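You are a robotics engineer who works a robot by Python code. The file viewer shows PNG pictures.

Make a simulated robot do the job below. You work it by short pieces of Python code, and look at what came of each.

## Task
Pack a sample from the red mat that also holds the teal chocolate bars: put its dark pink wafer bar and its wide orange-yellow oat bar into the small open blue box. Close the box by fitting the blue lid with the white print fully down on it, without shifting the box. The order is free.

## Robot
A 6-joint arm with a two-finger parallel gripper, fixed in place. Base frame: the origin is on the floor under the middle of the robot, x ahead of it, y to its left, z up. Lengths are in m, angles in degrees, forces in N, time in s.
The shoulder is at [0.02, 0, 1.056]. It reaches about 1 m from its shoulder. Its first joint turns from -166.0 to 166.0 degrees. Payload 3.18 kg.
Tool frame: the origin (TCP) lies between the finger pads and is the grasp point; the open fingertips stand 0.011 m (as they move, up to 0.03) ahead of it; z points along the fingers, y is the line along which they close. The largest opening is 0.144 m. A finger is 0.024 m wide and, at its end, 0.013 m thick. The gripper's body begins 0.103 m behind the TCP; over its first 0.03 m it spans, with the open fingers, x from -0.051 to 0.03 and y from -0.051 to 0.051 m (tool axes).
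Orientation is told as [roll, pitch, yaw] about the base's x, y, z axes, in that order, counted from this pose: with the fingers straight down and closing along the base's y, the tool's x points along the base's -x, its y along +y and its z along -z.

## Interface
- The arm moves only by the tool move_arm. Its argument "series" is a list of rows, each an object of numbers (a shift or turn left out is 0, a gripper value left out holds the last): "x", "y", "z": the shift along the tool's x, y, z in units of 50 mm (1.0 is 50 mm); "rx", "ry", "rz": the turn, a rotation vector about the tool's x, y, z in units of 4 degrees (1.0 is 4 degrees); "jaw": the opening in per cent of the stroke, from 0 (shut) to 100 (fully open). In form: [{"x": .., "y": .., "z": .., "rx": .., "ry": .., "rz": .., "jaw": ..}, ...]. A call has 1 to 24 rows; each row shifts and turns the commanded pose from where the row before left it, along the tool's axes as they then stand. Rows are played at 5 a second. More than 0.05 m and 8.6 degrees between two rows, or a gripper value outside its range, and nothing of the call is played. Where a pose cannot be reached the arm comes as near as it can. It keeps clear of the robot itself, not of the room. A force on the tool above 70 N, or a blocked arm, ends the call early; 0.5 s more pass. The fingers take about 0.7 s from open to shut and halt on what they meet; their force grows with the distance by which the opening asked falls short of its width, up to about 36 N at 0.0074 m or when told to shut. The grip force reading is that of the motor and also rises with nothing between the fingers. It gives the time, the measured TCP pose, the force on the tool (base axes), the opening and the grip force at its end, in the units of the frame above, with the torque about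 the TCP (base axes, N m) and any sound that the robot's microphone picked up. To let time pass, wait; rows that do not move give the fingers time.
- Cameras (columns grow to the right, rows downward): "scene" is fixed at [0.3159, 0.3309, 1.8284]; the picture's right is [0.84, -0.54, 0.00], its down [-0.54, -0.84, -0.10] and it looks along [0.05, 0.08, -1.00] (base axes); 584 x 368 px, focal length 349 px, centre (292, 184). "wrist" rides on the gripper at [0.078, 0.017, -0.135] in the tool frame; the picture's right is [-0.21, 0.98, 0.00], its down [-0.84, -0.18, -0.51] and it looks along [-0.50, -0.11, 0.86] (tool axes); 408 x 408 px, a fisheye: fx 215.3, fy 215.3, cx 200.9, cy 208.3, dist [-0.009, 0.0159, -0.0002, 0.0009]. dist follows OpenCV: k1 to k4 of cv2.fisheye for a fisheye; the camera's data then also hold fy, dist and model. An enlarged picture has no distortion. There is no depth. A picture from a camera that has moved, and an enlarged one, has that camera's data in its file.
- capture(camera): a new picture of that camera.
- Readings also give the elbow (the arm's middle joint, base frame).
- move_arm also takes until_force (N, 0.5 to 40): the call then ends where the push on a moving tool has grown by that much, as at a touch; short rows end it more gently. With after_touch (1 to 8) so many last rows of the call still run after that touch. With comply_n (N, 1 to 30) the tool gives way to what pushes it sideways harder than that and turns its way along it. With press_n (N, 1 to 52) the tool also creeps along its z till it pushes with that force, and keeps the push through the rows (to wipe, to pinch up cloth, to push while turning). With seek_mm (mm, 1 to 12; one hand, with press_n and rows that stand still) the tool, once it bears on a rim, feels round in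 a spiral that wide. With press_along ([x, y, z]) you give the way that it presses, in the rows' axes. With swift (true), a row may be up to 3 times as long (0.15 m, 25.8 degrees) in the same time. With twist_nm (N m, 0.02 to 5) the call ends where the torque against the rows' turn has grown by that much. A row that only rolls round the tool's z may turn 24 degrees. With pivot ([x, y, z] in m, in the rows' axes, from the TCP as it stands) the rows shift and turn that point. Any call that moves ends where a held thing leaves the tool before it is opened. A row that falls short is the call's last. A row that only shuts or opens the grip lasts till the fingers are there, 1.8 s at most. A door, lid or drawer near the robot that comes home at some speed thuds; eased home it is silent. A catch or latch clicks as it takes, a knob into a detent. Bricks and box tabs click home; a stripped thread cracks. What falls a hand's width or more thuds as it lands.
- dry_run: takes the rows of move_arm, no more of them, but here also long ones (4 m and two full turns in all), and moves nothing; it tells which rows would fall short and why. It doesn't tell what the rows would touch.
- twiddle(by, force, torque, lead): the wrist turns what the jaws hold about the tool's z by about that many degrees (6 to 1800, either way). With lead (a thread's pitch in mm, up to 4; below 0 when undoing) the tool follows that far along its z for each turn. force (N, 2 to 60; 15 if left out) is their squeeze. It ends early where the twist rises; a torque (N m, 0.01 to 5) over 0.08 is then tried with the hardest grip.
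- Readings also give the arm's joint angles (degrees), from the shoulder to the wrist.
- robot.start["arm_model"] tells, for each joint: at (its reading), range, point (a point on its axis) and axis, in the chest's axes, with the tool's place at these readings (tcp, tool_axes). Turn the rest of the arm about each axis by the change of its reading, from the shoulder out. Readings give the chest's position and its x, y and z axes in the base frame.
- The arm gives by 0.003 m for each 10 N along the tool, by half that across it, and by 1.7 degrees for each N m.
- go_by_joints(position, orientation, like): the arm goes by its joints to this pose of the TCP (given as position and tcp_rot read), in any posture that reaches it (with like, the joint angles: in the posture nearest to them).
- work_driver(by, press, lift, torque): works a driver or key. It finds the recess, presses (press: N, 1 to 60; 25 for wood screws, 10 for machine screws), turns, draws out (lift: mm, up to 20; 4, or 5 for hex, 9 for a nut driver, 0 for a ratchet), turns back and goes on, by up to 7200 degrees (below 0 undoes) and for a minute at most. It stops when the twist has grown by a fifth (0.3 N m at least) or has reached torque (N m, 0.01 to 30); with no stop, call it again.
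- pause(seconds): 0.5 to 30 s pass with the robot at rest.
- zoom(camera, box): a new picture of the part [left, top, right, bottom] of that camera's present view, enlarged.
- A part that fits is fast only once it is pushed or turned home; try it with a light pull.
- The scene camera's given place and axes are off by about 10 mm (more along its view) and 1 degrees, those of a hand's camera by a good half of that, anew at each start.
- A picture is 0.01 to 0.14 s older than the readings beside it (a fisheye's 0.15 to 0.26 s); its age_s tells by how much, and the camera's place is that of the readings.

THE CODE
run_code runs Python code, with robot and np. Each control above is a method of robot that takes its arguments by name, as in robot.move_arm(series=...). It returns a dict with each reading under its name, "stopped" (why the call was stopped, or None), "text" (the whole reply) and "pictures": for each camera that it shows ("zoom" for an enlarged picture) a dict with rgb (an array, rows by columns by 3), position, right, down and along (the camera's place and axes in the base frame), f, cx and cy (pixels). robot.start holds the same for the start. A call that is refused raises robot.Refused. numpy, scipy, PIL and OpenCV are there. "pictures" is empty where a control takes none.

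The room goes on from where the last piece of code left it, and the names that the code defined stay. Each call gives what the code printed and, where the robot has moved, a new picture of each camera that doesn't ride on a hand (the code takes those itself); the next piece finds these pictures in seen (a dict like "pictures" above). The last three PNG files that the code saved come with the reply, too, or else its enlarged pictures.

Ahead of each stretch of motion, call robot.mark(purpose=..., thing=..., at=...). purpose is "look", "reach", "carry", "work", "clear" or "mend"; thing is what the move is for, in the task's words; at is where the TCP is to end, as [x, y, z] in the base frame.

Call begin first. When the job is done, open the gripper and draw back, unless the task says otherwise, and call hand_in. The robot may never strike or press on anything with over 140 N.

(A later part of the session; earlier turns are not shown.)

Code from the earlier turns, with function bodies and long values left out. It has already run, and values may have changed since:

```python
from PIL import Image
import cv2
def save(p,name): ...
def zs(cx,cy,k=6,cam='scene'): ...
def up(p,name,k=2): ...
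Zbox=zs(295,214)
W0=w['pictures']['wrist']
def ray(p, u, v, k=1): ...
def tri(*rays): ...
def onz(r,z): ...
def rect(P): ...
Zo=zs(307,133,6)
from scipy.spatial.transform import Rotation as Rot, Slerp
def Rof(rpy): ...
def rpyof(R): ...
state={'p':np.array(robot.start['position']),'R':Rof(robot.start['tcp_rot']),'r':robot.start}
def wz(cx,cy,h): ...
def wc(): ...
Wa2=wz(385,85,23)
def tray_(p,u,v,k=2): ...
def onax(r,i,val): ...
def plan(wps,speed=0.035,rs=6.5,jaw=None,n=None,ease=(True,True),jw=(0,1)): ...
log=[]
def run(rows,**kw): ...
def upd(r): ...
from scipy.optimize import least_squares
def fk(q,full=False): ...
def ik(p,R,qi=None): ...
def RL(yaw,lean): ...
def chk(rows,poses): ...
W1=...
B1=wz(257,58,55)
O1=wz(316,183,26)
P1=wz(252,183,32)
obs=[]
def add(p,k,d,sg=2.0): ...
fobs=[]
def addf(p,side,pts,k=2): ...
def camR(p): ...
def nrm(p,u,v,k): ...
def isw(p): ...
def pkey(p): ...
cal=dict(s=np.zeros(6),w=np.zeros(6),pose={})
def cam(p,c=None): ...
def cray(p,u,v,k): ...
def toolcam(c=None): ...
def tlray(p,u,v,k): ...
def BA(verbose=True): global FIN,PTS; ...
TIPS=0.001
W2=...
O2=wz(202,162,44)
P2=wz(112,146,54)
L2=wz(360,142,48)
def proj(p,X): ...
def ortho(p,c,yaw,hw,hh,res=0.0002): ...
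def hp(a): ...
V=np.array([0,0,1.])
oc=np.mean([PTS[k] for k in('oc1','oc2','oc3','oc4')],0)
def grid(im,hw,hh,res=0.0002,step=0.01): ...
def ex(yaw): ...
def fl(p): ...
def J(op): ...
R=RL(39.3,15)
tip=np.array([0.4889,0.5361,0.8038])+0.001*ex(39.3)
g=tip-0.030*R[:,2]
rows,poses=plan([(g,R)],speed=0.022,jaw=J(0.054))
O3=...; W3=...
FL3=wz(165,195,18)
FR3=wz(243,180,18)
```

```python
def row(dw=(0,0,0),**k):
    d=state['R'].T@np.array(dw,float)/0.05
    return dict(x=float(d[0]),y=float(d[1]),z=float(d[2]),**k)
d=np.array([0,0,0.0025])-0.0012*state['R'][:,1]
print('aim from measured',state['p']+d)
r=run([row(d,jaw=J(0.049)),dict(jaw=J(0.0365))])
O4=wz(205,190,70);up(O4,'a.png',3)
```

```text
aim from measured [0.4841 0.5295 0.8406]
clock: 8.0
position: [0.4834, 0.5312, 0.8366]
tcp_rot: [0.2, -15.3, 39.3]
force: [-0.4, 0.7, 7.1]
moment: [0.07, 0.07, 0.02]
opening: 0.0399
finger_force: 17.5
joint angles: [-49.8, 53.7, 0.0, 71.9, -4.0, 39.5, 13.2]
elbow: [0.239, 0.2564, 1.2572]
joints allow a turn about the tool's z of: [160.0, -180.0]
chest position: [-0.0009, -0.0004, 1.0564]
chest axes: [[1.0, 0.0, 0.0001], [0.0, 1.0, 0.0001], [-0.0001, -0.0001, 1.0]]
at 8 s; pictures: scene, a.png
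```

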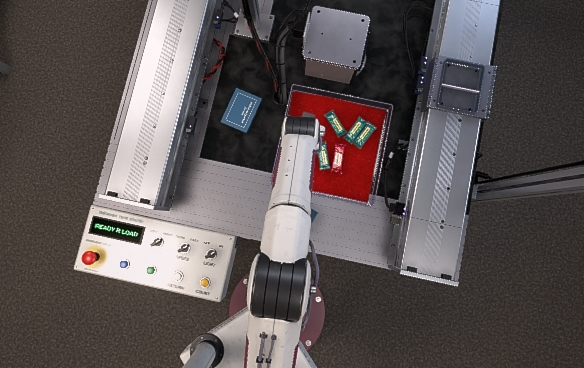

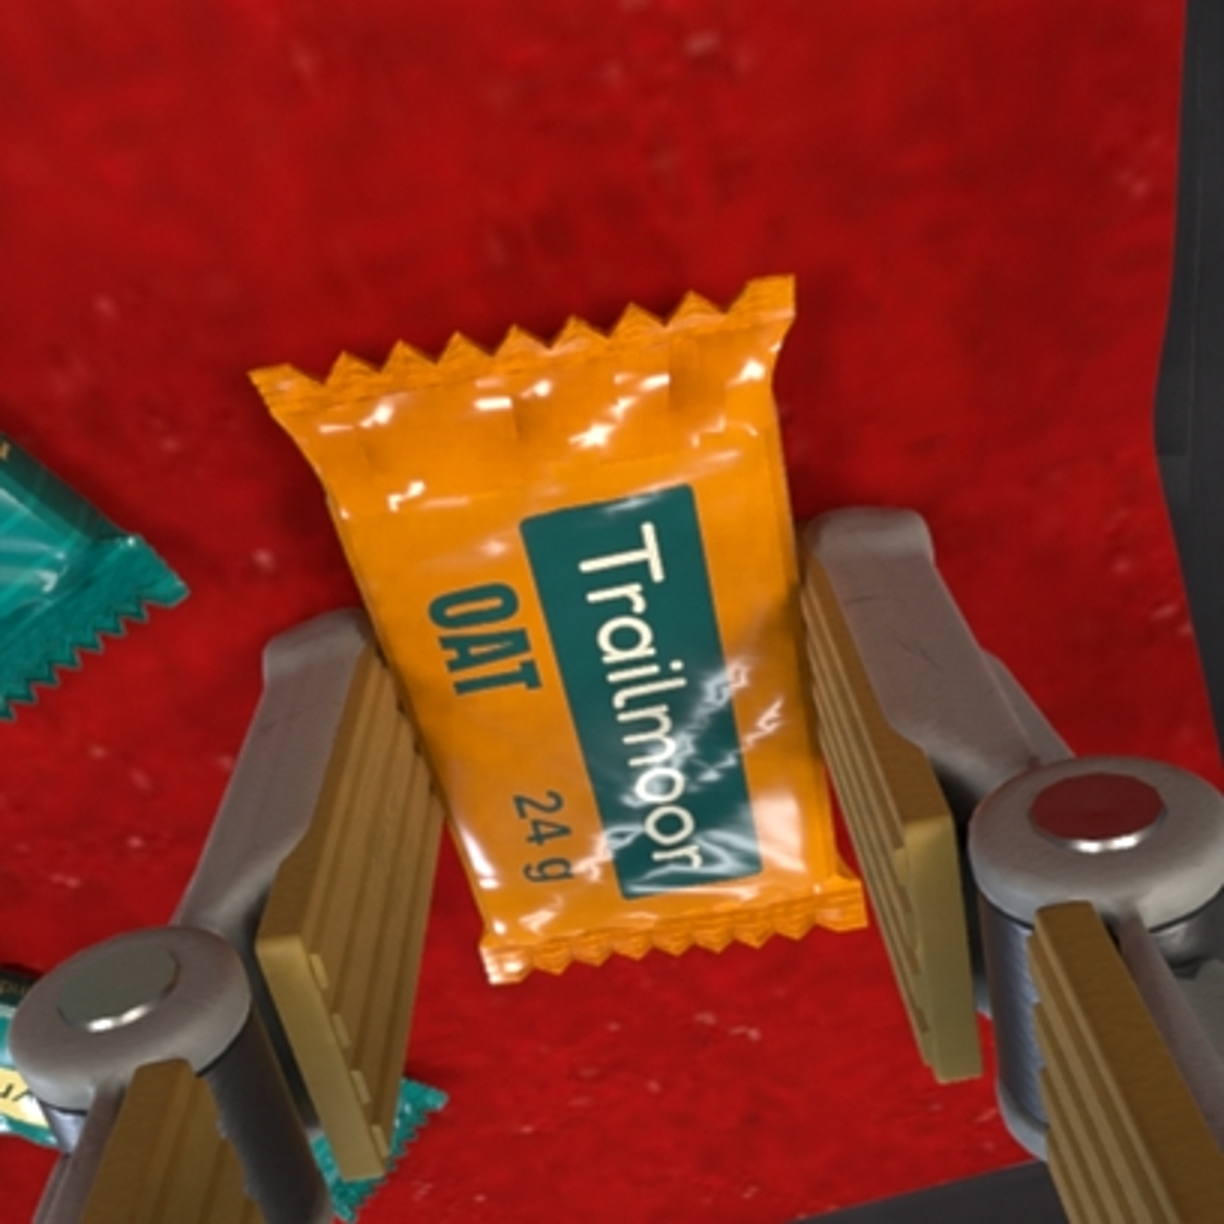

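```python
Z5=zs(335,145,2.8);up(Z5,'a.png');W4=wc();up(W4,'b.png',3);up(W3,'c.png',3)
```

```text
at 8 s; pictures: a.png, b.png, c.png
```

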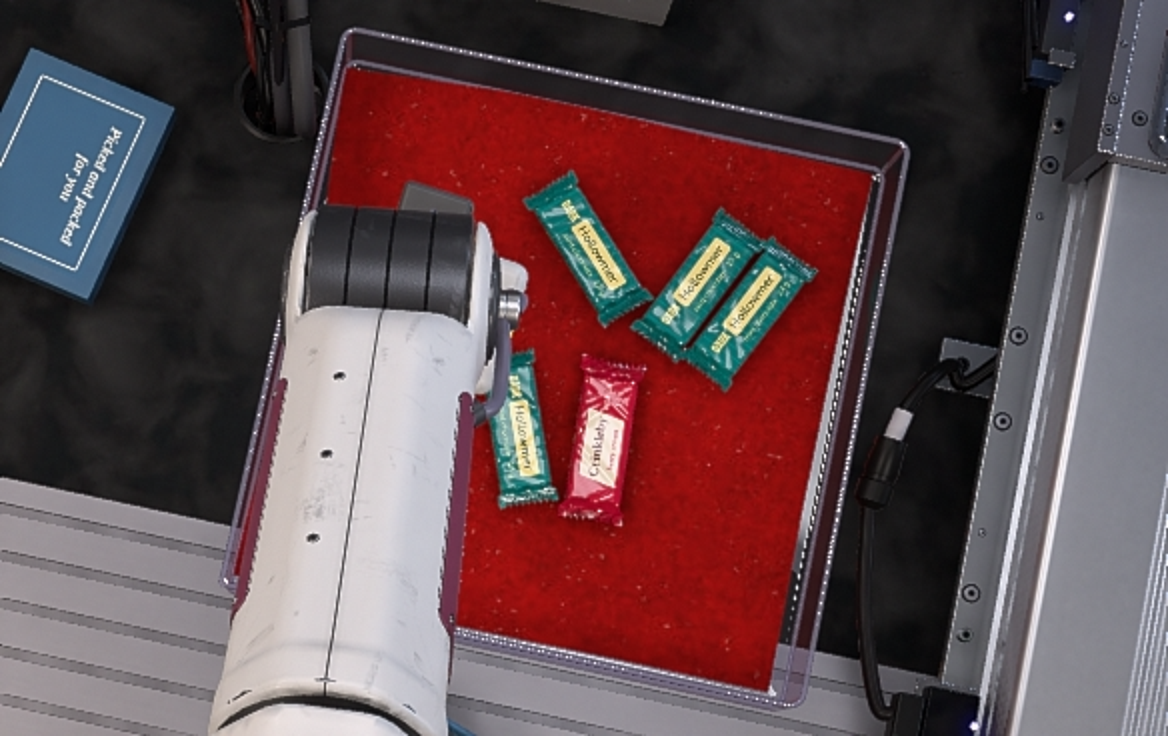

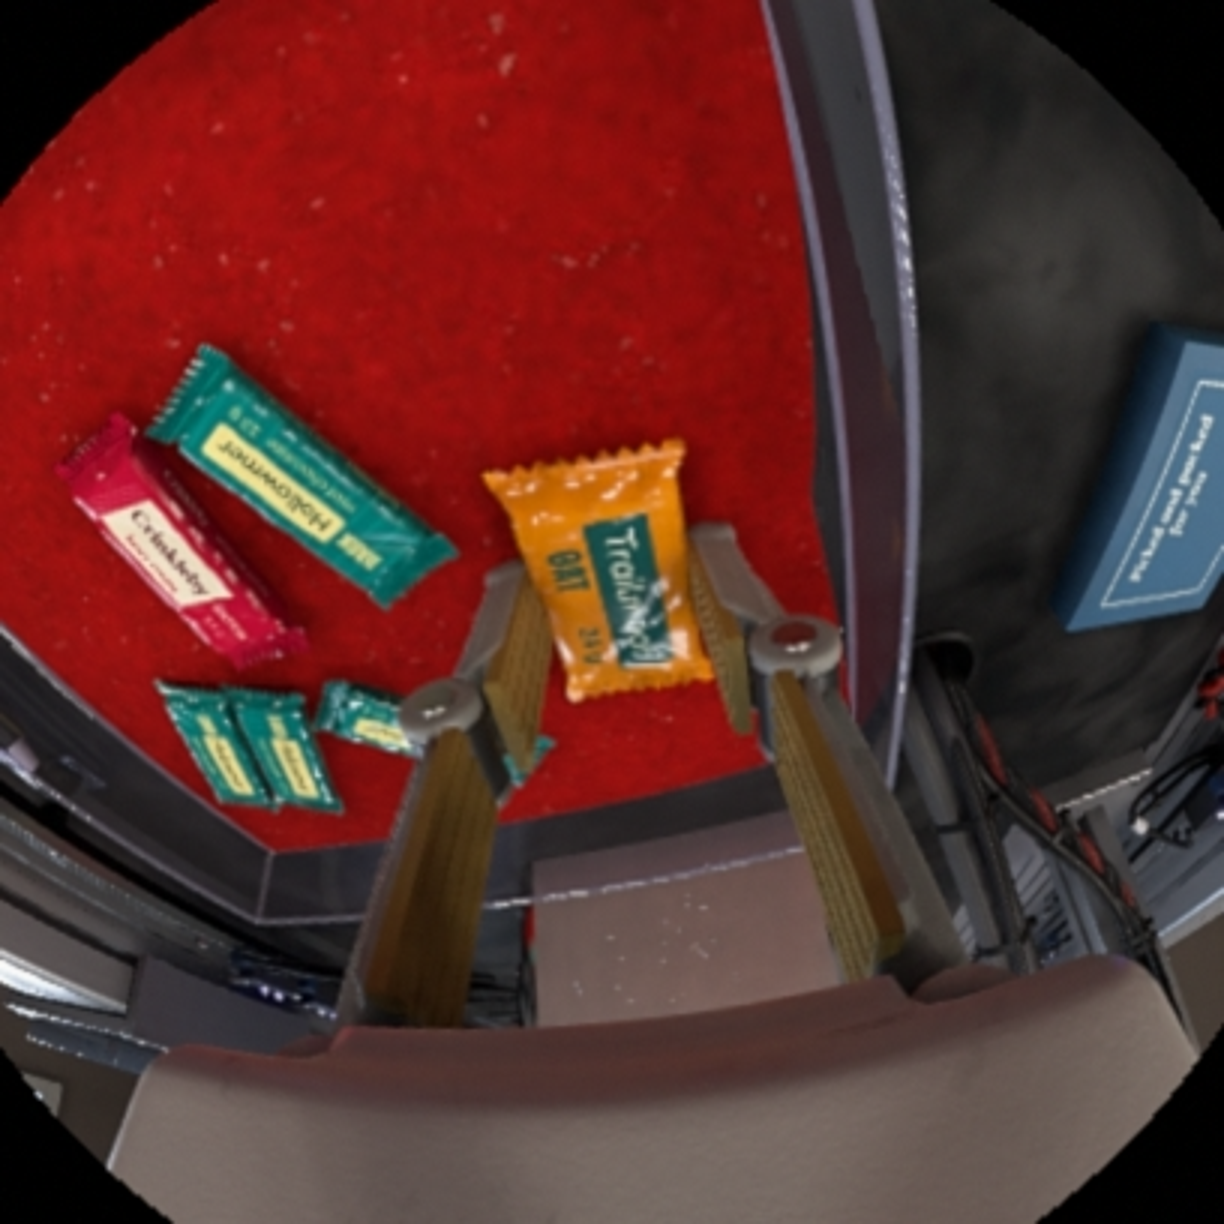

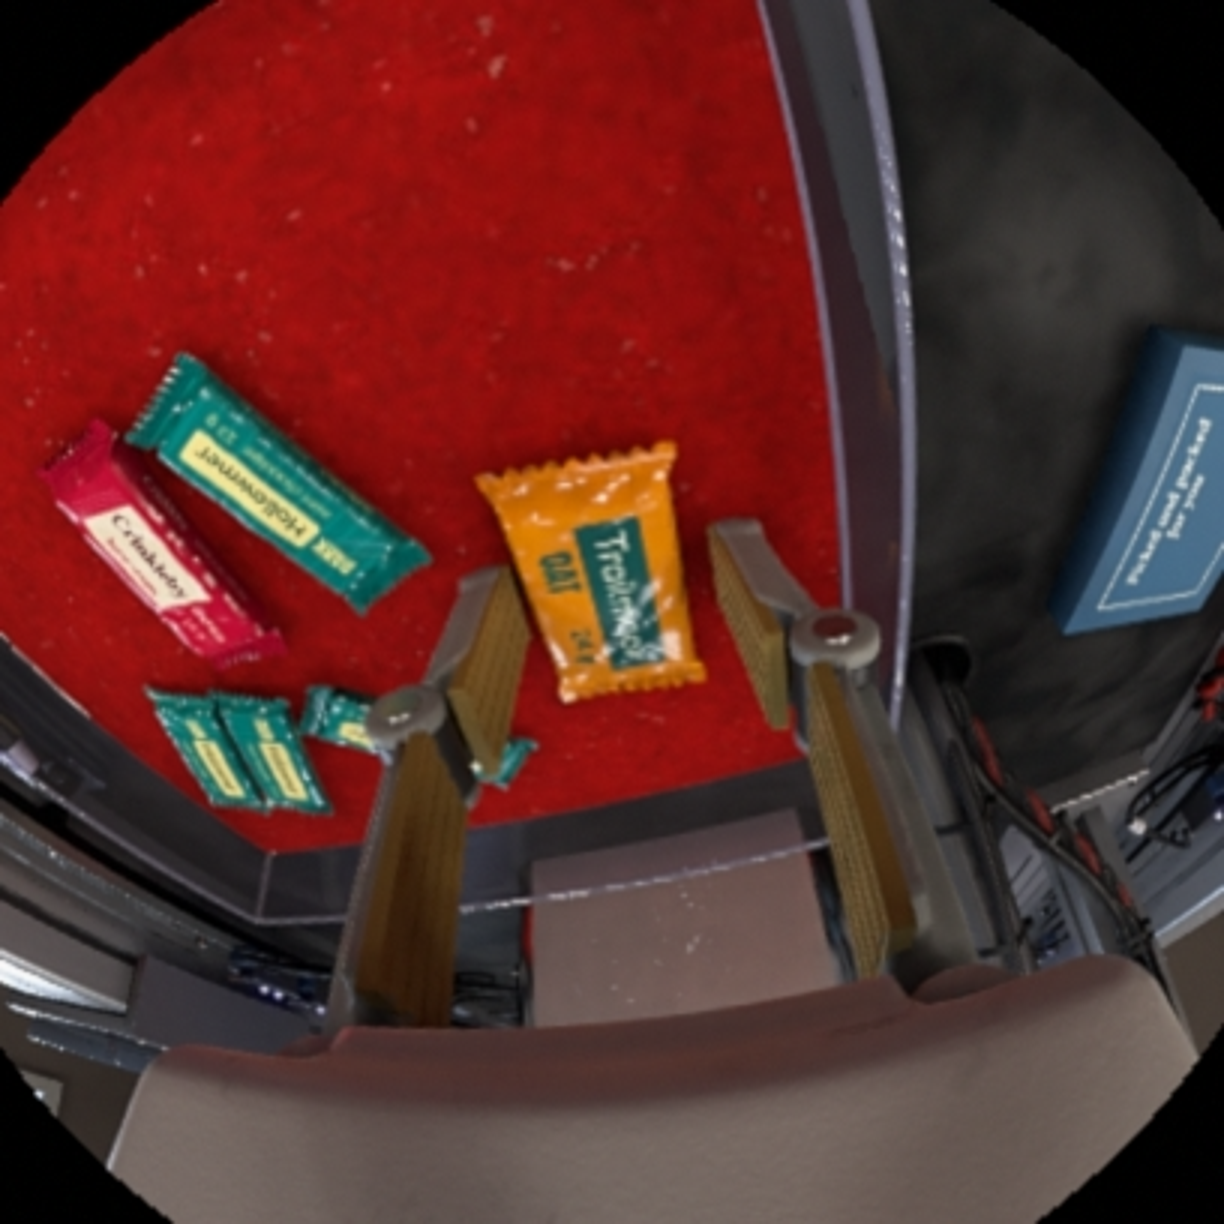

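```python
def T(p,R): M=np.eye(4);M[:3,:3]=R;M[:3,3]=p;return M
def Tm(r): return T(r['position'],Rof(r['tcp_rot']))
Tc=Tm(robot.start)
for m,a,after in ((robot.start,T([0.445,0.30,0.985],RL(26,12)),log[0]),(log[0],T([0.4713,0.5192,0.9045],RL(39.3,15)),log[1]),(log[1],T(g,RL(39.3,15)),log[2])):
    Tc=Tc@np.linalg.inv(Tm(m))@a;print(Tc[:3,3],rpyof(Tc[:3,:3]),np.array(after['position'])-Tc[:3,3])
Tc[:3,3]+=d
cmd={'p':Tc[:3,3].copy(),'R':Tc[:3,:3].copy()};print(cmd['p'])
_plan=plan
def plan(wps,**k):
    p,R=state['p'],state['R'];state['p'],state['R']=cmd['p'],cmd['R']
    try: return _plan(wps,**k)
    finally: state['p'],state['R']=p,R
def run(rows,**kw):
    r=robot.move_arm(series=rows,**kw)
    for x in rows:
        if 'jaw' in x: state['jaw']=x['jaw']
        cmd['p']=cmd['p']+cmd['R']@np.array([x.get(k,0) for k in 'xyz'])*0.05
        cmd['R']=cmd['R']@Rot.from_rotvec(np.radians([4*x.get(k,0) for k in('rx','ry','rz')])).as_matrix()
    upd(r);print('stopped',r['stopped'],'meas-cmd',state['p']-cmd['p'],rpyof(state['R'])-rpyof(cmd['R']))
    if r['stopped']: cmd['p'],cmd['R']=state['p'].copy(),state['R'].copy()
    return r
Tgrasp_oat=Tm(state['r'])
rows,poses=plan([(cmd['p']+[-0.003,-0.003,0.028],cmd['R'])],speed=0.012)
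robot.mark(purpose='carry',thing='wide orange-yellow oat bar',at=[0.332,0.342,0.836])
r=run(rows)
W5=wc();up(W5,'a.png',3)
```

```text
[0.445 0.3   0.985] [  0. -12.  26.] [-0.0004  0.0006 -0.0012]
[0.471  0.5189 0.9063] [  0.197  -15.0453  39.3905] [ 0.0008  0.0007 -0.    ]
[0.4832 0.5312 0.8329] [ -0.1026 -15.2455  39.2908] [ 0.0001 -0.0008  0.0052]
[0.484  0.5303 0.8354]
clock: 9.4
position: [0.4807, 0.526, 0.8636]
tcp_rot: [-0.3, -15.4, 39.4]
force: [0.1, 0.5, -0.4]
moment: [0.01, -0.03, 0.01]
opening: 0.0399
finger_force: 14.4
joint angles: [-50.0, 50.9, 0.0, 73.0, -4.7, 41.1, 13.7]
elbow: [0.2308, 0.2509, 1.2727]
joints allow a turn about the tool's z of: [160.0, -180.0]
chest position: [-0.0008, -0.0003, 1.0564]
chest axes: [[1.0, 0.0, 0.0], [0.0, 1.0, 0.0], [0.0, 0.0, 1.0]]
stopped None meas-cmd [-0.0003 -0.0013  0.0002] [-0.1974 -0.1545  0.1092]
at 9 s; pictures: scene, a.png
```

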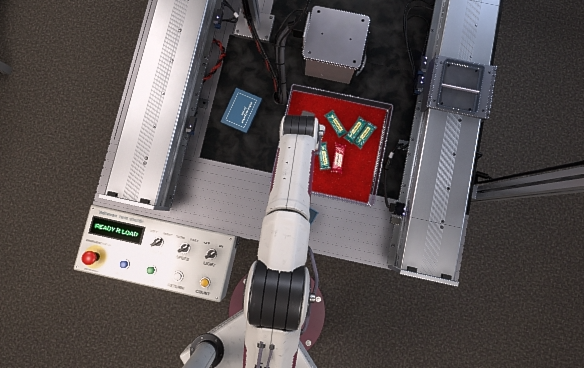

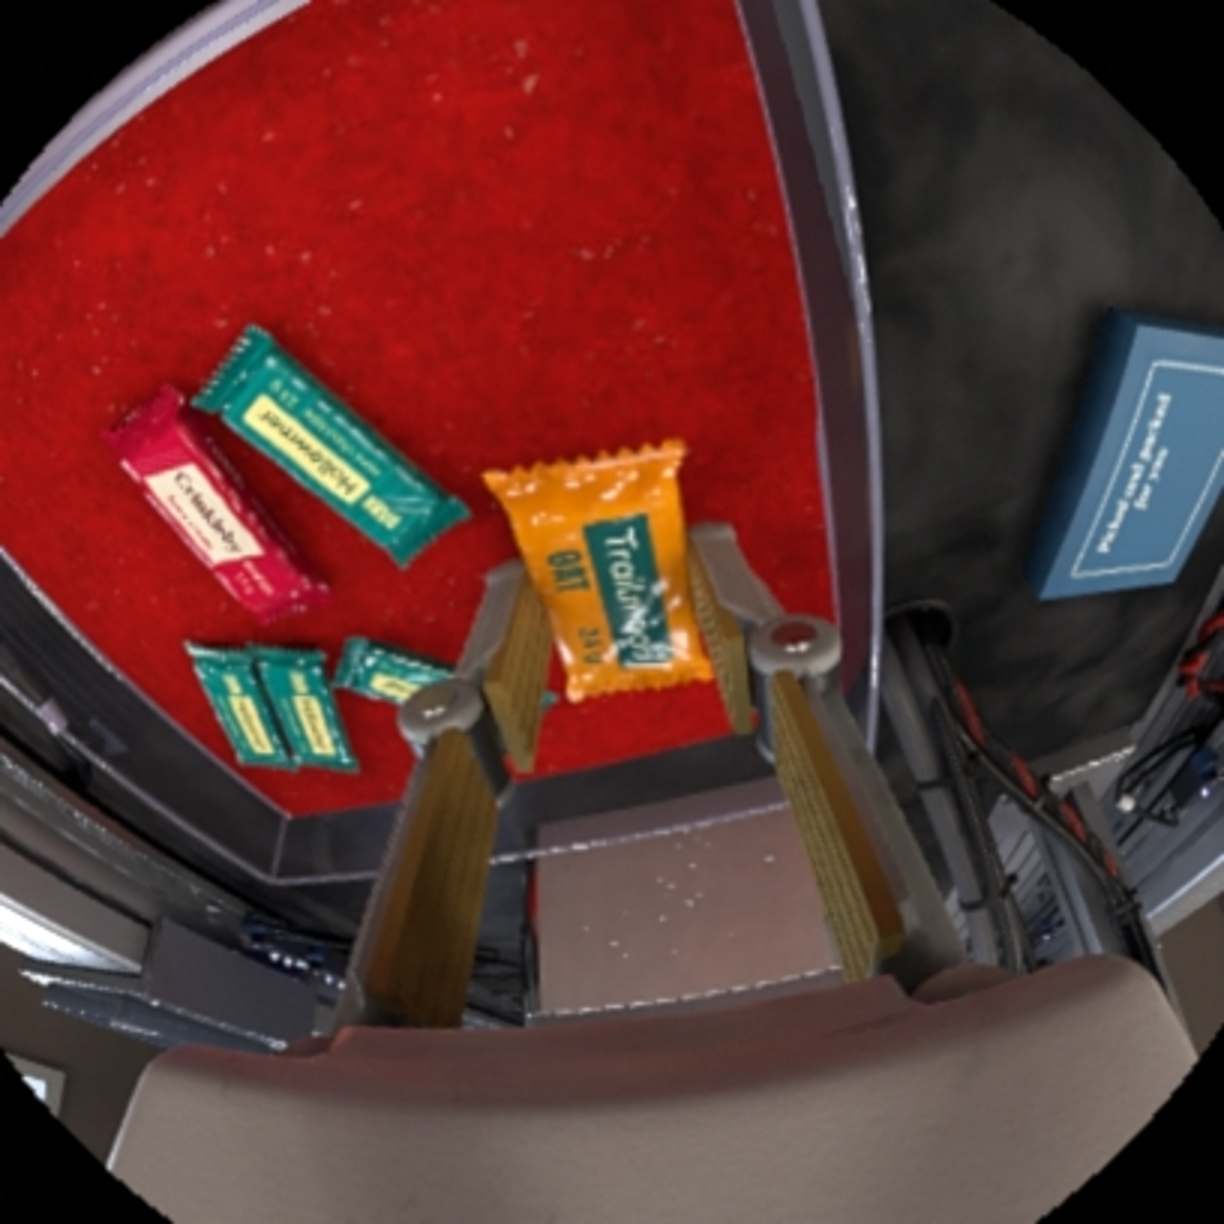

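```python
obs[:]=[o for o in obs if o[0] not in('m8',)]
L5=wz(376,150,32);T5=wz(230,295,55);P5=wz(95,158,60)
bc=np.mean([PTS[k] for k in('bT','bR','bB','bL')],0)
h=bc-0.0072*ex(116.2);h[2]=0.885
rows,poses=plan([([0.455,0.495,0.905],RL(50,15.3)),([0.385,0.408,0.915],RL(90,15.3)),(h,RL(116.2,15.3))],speed=0.04,rs=7.5)
print(np.array([p for p,_ in poses]))
if chk(rows,poses):
    r=run(rows)
    W6=wc();up(W6,'a.png',3);B6=wz(203,170,75);up(B6,'b.png',3)
```

```text
[[0.4745 0.5192 0.876 ]
 [0.4618 0.5035 0.8988]
 [0.4476 0.4858 0.907 ]
 [0.435  0.4702 0.9099]
 [0.4234 0.4558 0.9121]
 [0.4122 0.4418 0.9137]
 [0.4009 0.4278 0.9146]
 [0.389  0.413  0.915 ]
 [0.3761 0.397  0.9136]
 [0.3627 0.3803 0.9076]
 [0.3488 0.3631 0.898 ]
 [0.3379 0.3495 0.8895]
 [0.3324 0.3427 0.885 ]]
n 13 qmin [-49.6  27.    0.   75.4  -3.2  35.7 -98.3] qmax [-39.2  48.5   0.  116.7  26.1  41.    9.9]
max step 0.030402524526358388 6.828558162207834
every row is in reach
clock: 12.4
position: [0.3328, 0.3414, 0.8847]
tcp_rot: [0.2, -15.2, 116.0]
force: [-0.1, 0.7, -0.8]
moment: [0.02, -0.03, -0.03]
opening: 0.0399
finger_force: 14.1
joint angles: [-39.0, 27.0, 0.0, 116.6, 25.9, 35.9, -98.0]
elbow: [0.1853, 0.1334, 1.3874]
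joints allow a turn about the tool's z of: [270.0, -70.0]
chest position: [-0.0008, -0.0003, 1.0564]
chest axes: [[1.0, 0.0, 0.0], [0.0, 1.0, 0.0], [0.0, 0.0, 1.0]]
stopped None meas-cmd [ 0.0004 -0.0013 -0.0003] [ 0.2  0.1 -0.2]
at 12 s; pictures: scene, a.png, b.png
```

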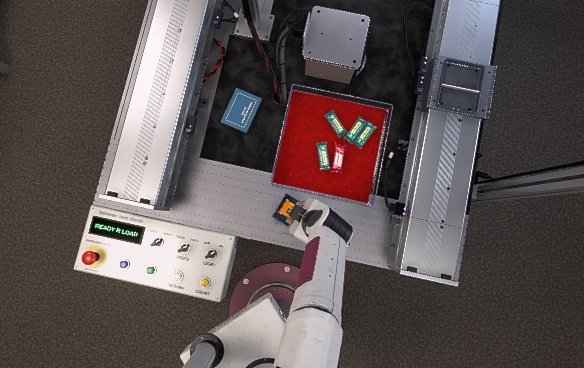

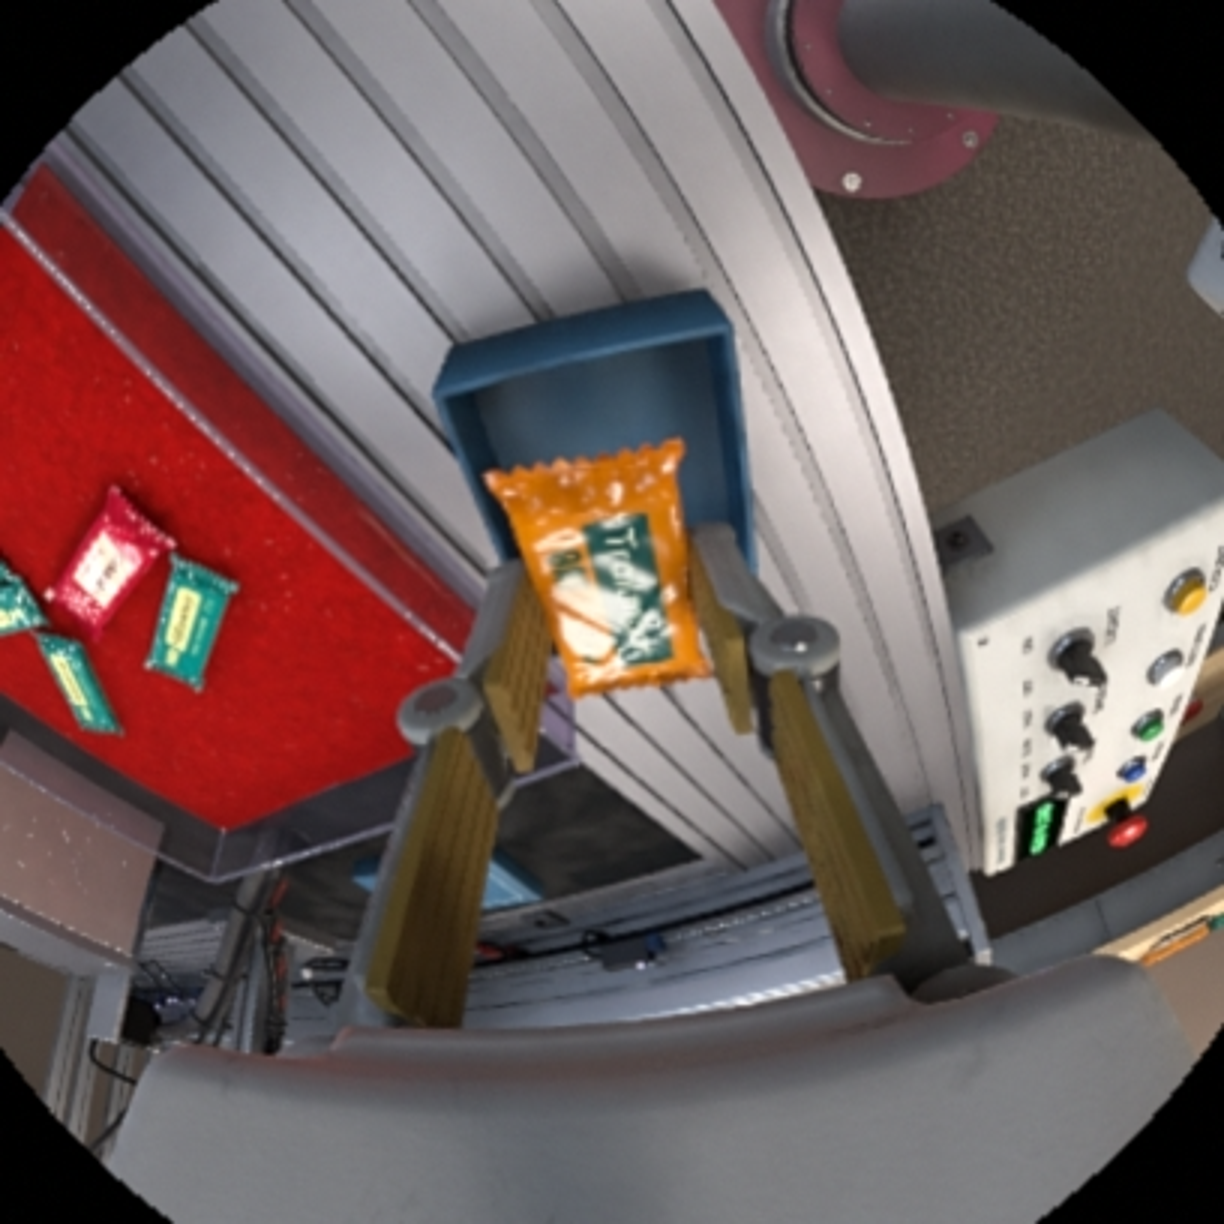

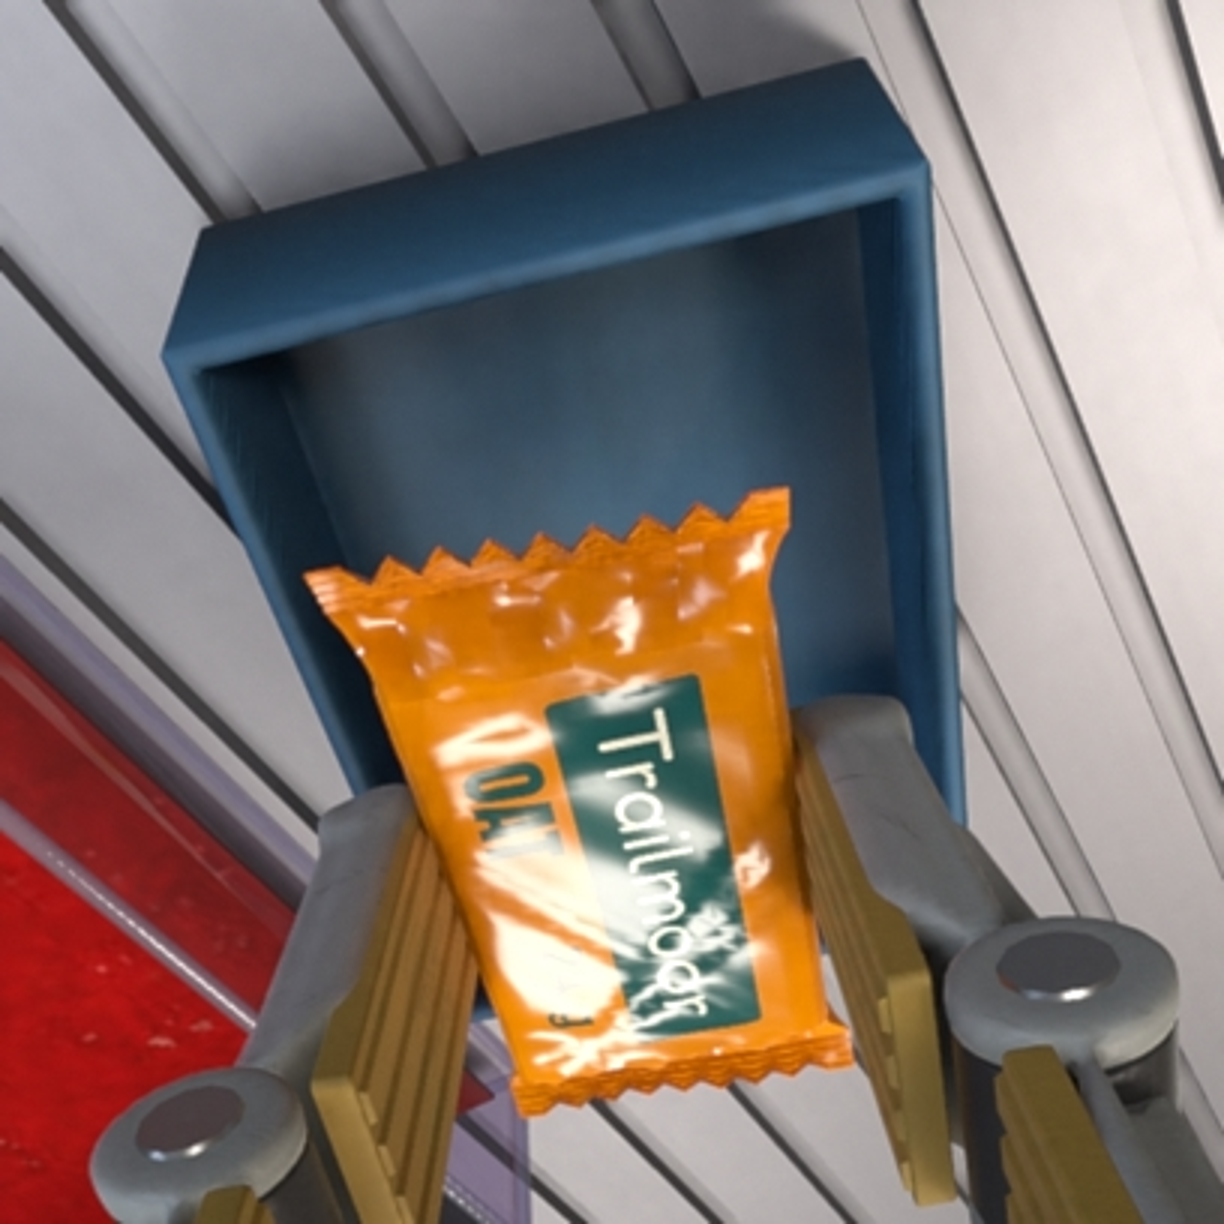

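```python
Z6=zs(295,214);up(Z6,'a.png');Zp6=zs(333,158,6);up(Zp6,'b.png')
P6=wz(48,197,36);X6=wz(385,315,22)
Image.fromarray(np.hstack([P6['rgb'],X6['rgb']])).resize((1632,816),Image.BICUBIC).save('c.png')
add(B6,3,dict(bR=(162,355),bB=(930,162),bR0=(203,228),bB0=(863,57)),3)
add(Wa2,2,dict(bB0=(531,496),bR0=(526,715)),3)
sol=BA(False)
for k in ('bR','bB','bT','bL','bR0','bB0','m1','l1'): print(k,PTS[k])
print(cal['pose'])
```

```text
rms 0.8219824371252944 max 6.157085662280348 frms 0.6372152241769491
scene [ 0.003  -0.0036 -0.0141  0.0075 -0.0103  0.002 ] 
wrist [-0.0045 -0.0035  0.0079  0.0083  0.0008  0.004 ] sd [0.0002 0.0007 0.001  0.003  0.0015 0.001 ] 
toolcam [ 0.0769  0.0123 -0.1269] 
finger [0.0118 0.0115 0.056  0.     0.0019] [0.0545, 0.0604, 0.0931, 0.1435] [0.029  0.0288 0.0251 0.0105]
bR [0.3881 0.3159 0.8304]
bB [0.3169 0.2803 0.8299]
bT [0.3402 0.4149 0.8298]
bL [0.2683 0.3795 0.8292]
bR0 [0.3877 0.315  0.7966]
bB0 [0.3177 0.2792 0.7984]
m1 [0.4991 0.4944 0.8008]
l1 [0.3422 0.6524 0.8111]
{(np.float64(0.3439), np.float64(0.2712), np.float64(1.1003)): array([-0.0004, -0.0003, -0.0002,  0.0009, -0.0007, -0.0003]), (np.float64(0.3573), np.float64(-0.0441), np.float64(1.0923)): array([-0.0001, -0.0001,  0.0001, -0.0002, -0.0008, -0.0004]), (np.float64(0.3665), np.float64(0.2351), np.float64(0.9938)): array([-0.0014,  0.0018,  0.0003, -0.0015, -0.0012, -0.0004]), (np.float64(0.376), np.float64(0.4631), np.float64(1.0167)): array([-0.0018,  0.0006, -0.0003, -0.0009, -0.0027, -0.0004]), (np.float64(0.3871), np.float64(0.4727), np.float64(0.9477)): array([ 0.0006, -0.0014,  0.0001,  0.0016,  0.0014, -0.0003])}
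at 12 s; pictures: a.png, b.png, c.png
```

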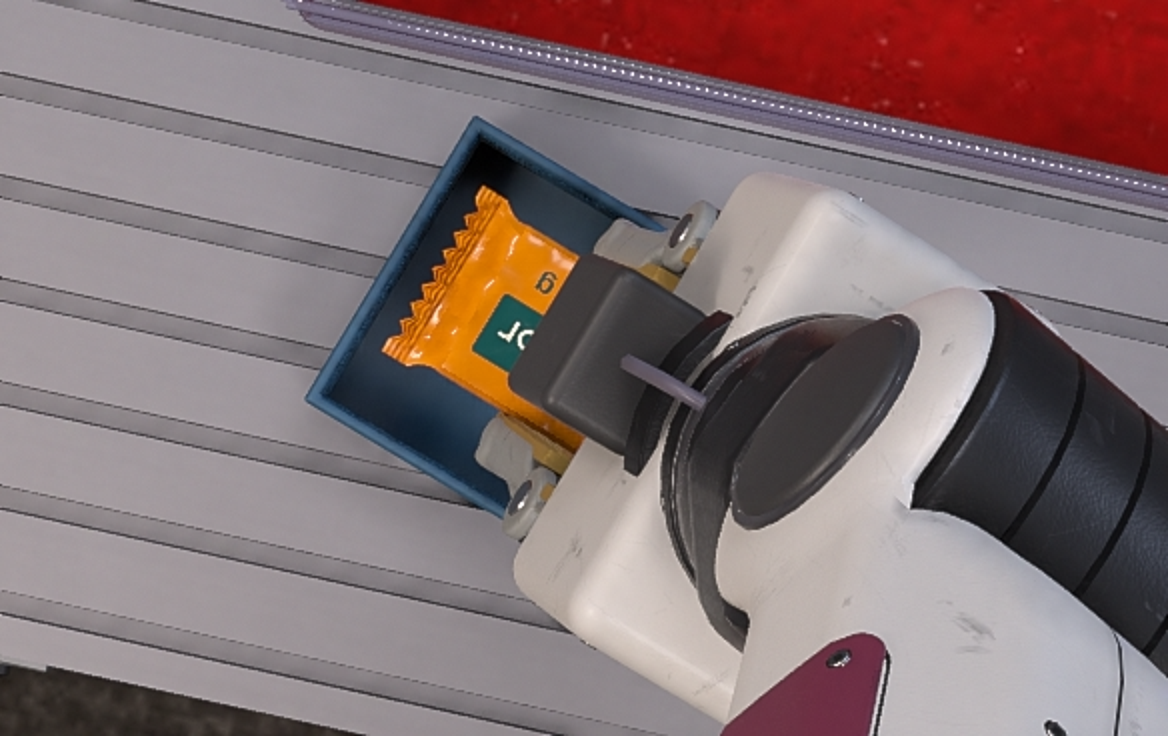

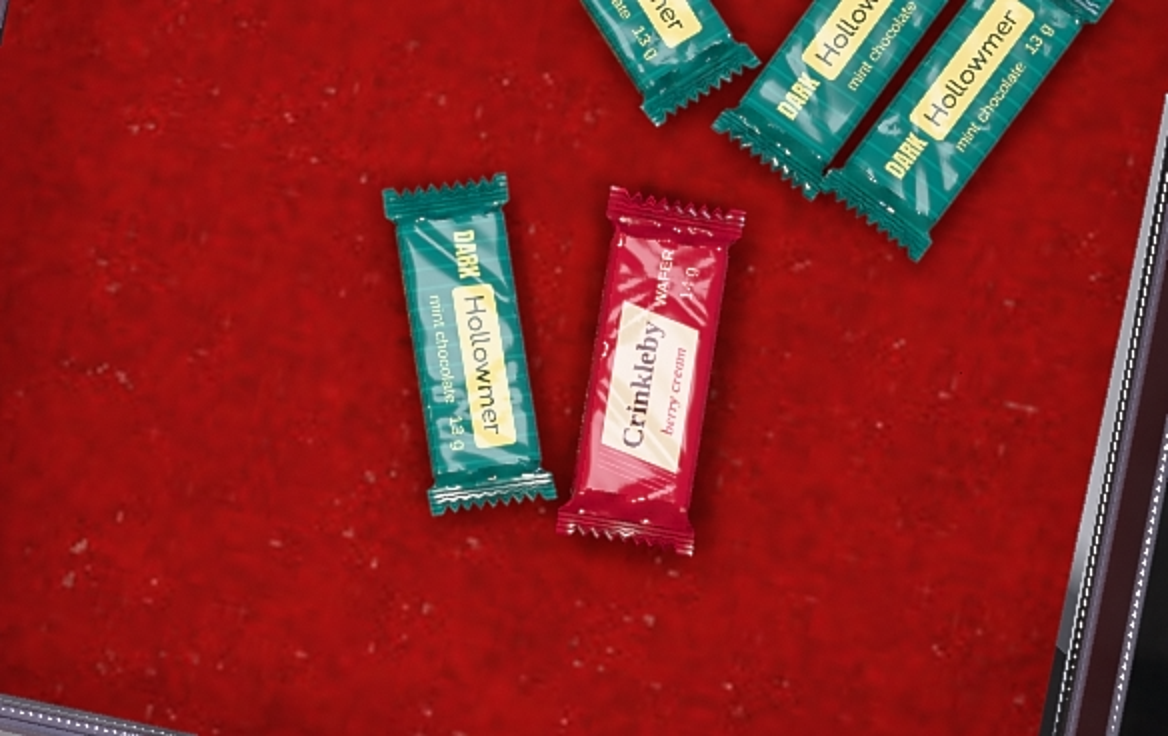

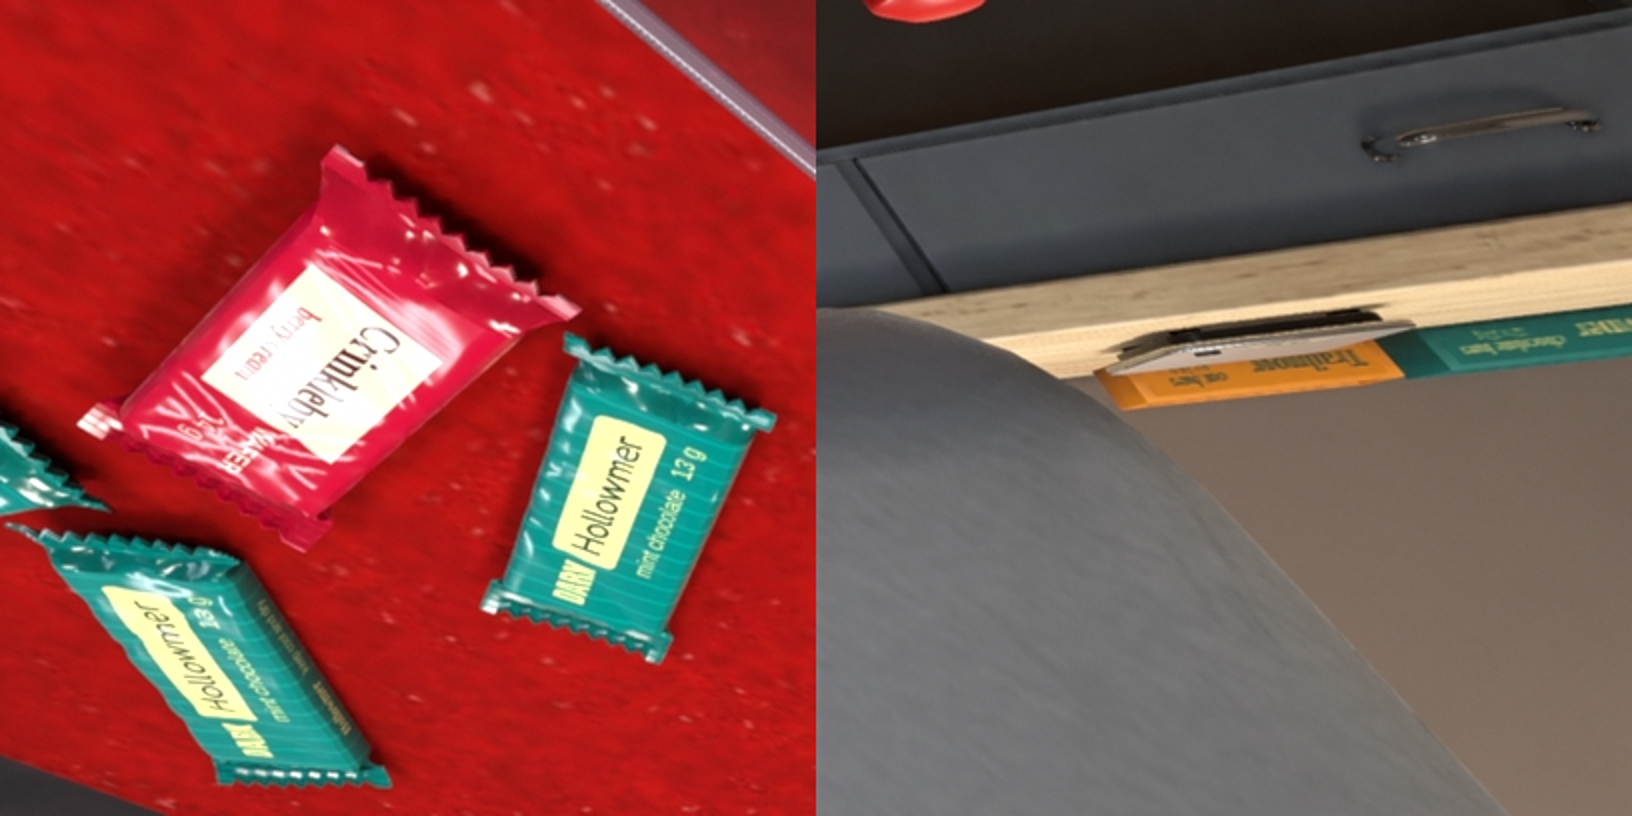

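```python
import inspect
PP=[.001,.001,.001,.0025,.0025,.0025]
def BA(verbose=True,level=()):
    global PTS,FIN
    names=sorted({o[0] for o in obs});names=[n for n in names if len({pkey(o[1]) for o in obs if o[0]==n})>1]
    O=[(names.index(n),p,nrm(p,u,v,k),p['f']*k/sg) for n,p,u,v,k,sg in obs if n in names]
    keys=sorted({pkey(o[1]) for o in O if isw(o[1])});ops=sorted({f[0]['open'] for f in fobs})
    F=[(ops.index(p['open']),sd,xs,wh,nrm(p,u,v,k),p['f']*k/4) for p,sd,xs,wh,u,v,k in fobs]
    X0=np.array([tri(*[cray(p,u,v,k) for m,p,u,v,k,sg in obs if m==n])[0] for n in names])
    x0=np.r_[cal['s'],cal['w'],np.zeros(6*len(keys)),[0.0115,0.011,0.058,0,0],np.full(len(ops),0.02),X0.ravel()]
    LV=[[names.index(n) for n in G if n in names] for G in LEVEL]
    def un(x):
        c=dict(s=x[:6],w=x[6:12],pose={k:x[12+6*i:18+6*i] for i,k in enumerate(keys)});j=12+6*len(keys)
        return c,x[j:j+5],x[j+5:j+5+len(ops)],x[j+5+len(ops):].reshape(-1,3)
    def f(x):
        c,g,tz,X=un(x);r=[];cc={}
        for i,p,n,w_ in O:
            if id(p) not in cc: cc[id(p)]=cam(p,c)
            o,R=cc[id(p)];q=R.T@(X[i]-o);r+=list((q[:2]/q[2]-n)*w_*1.5)
        o,R=toolcam(c)
        for i,sd,xs,wh,n,w_ in F:
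            q=R.T@(np.array([xs*g[wh],sd*(ops[i]/2+g[3+wh]),tz[i]-wh*g[2]])-o);r+=list((q[:2]/q[2]-n)*w_)
        r+=list(c['s']/[.01,.01,.015,.017,.017,.017])+list(c['w']/[.005,.005,.005,.01,.01,.01])
        for k in keys: r+=list(c['pose'][k]/PP)
        for G in LV: r+=list((X[G,2]-X[G,2].mean())/0.0003)
        r+=[(g[0]-0.0118)/0.0006,g[3]/0.0005,g[4]/0.001,(tz[-1]-0.0105)/TIPS]
        return np.array(r)
    sol=least_squares(f,x0,x_scale=0.001,loss='soft_l1',f_scale=2)
    c,g,tz,X=un(sol.x);cal.update(c);PTS=dict(zip(names,X));FIN=(g,dict(zip(ops,tz)))
    print('rms',np.sqrt(np.mean(sol.fun**2)),'max',np.abs(sol.fun).max(),'frms',np.sqrt(np.mean(sol.fun[2*len(O):2*len(O)+2*len(F)]**2)))
    print('scene',c['s'],'\nwrist',c['w'],'\ntoolcam',toolcam()[0],'\nfinger',g,ops,tz)
    if verbose:
        for i,n in enumerate(names): print(n,X[i])
    return sol
LEVEL=[['bB','bL','bR','bT'],['l1','l2','l3','l4'],['h1','h2','h3','h4','h5','h6']]
def truetool(p):
    o,R=cam(p);a,S=toolcam();Rt=R@S.T;return o-Rt@a,Rt
add(Zp6,2,dict(q1=(601,442),q2=(677,473),q3=(699,330),q4=(625,301),qc1=(693,555),qc2=(556,531),qc3=(613,186),qc4=(746,211),uc1=(432,516),uc2=(557,498),uc3=(506,172)))
add(P6,2,dict(q1=(441,359),q2=(311,262),q3=(202,375),q4=(331,465),qc1=(338,144),qc2=(582,311),qc3=(303,552),qc4=(76,424),uc1=(778,418),uc2=(569,331),uc3=(480,608)),3)
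sol=BA(False)
for k in ('bR','bB','bT','bL','bR0','bB0','m1','m3','l1','o1','p1','q1','q2','q3','q4'): print(k,PTS[k])
for p in (W0,W1,W2,W3,W6):
    a,S=truetool(p);print(a-p['tp'],rpyof(S)-rpyof(p['tR']))
bc=np.mean([PTS[k] for k in('bT','bR','bB','bL')],0);print(rect([PTS[k] for k in('bT','bR','bB','bL')]))
BY=116.2
def inbox(X): d=np.array(X)-bc;return np.array([d@ex(BY),d@ex(BY+90),d[2]])
print('tcp',inbox(truetool(W6)[0]))
print('bar corners',inbox(onz(cray(Z6,483,186,2),0.859)),inbox(onz(cray(Z6,382,350,2),0.859)))
Image.fromarray(np.vstack([grid(ortho(Z6,[bc[0],bc[1],0.86],BY,.07,.05,.00015),.07,.05,.00015),grid(ortho(Zbox,bc,BY,.07,.05,.00015),.07,.05,.00015)])).save('a.png')
Image.fromarray(np.vstack([grid(ortho(B6,bc,BY,.07,.05,.00015),.07,.05,.00015),grid(ortho(B1,bc,BY,.07,.05,.00015),.07,.05,.00015)])).save('b.png')
```

```text
rms 0.533122529424656 max 3.378047796940947 frms 0.4843286791940744
scene [ 0.0066 -0.0013 -0.013   0.01   -0.0141  0.0011] 
wrist [-0.0049 -0.0036  0.0079  0.0074  0.0036  0.0058] 
toolcam [ 0.0771  0.012  -0.1269] 
finger [ 0.0118  0.0115  0.0559 -0.      0.0019] [0.0545, 0.0604, 0.0931, 0.1435] [0.0288 0.0286 0.0249 0.0103]
bR [0.3884 0.3166 0.8304]
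bB [0.317  0.2812 0.8301]
bT [0.3401 0.4151 0.8302]
bL [0.2684 0.3795 0.8302]
bR0 [0.3883 0.316  0.7966]
bB0 [0.3176 0.2807 0.7974]
m1 [0.4989 0.4951 0.801 ]
m3 [0.4976 0.3615 0.8004]
l1 [0.3417 0.6524 0.8123]
o1 [0.4616 0.5268 0.8152]
p1 [0.5099 0.4046 0.8133]
q1 [0.5084 0.4103 0.8129]
q2 [0.5196 0.3936 0.8133]
q3 [0.5443 0.4207 0.8127]
q4 [0.5324 0.437  0.8138]
[-0.0002 -0.0008 -0.0005] [-0.0894  0.0584  0.0015]
[-0.0005 -0.0006 -0.0004] [-0.0524  0.0092  0.0686]
[-0.0004 -0.0015  0.0003] [-0.039  -0.0083 -0.1777]
[-0.0017  0.0005 -0.0018] [0.1151 0.0818 0.1943]
[ 0.0021  0.0024 -0.0001] [-0.1462  0.0234 -0.3258]
(array([0.3285, 0.3481, 0.8302]), [0.1097, 0.0797, 0.1097, 0.08], [-63.9, -153.6, 116.3, 26.4])
tcp [-0.0067 -0.0039  0.0543]
bar corners [ 0.0429 -0.025   0.0288] [0.0433 0.0202 0.0288]
at 12 s; pictures: a.png, b.png
```

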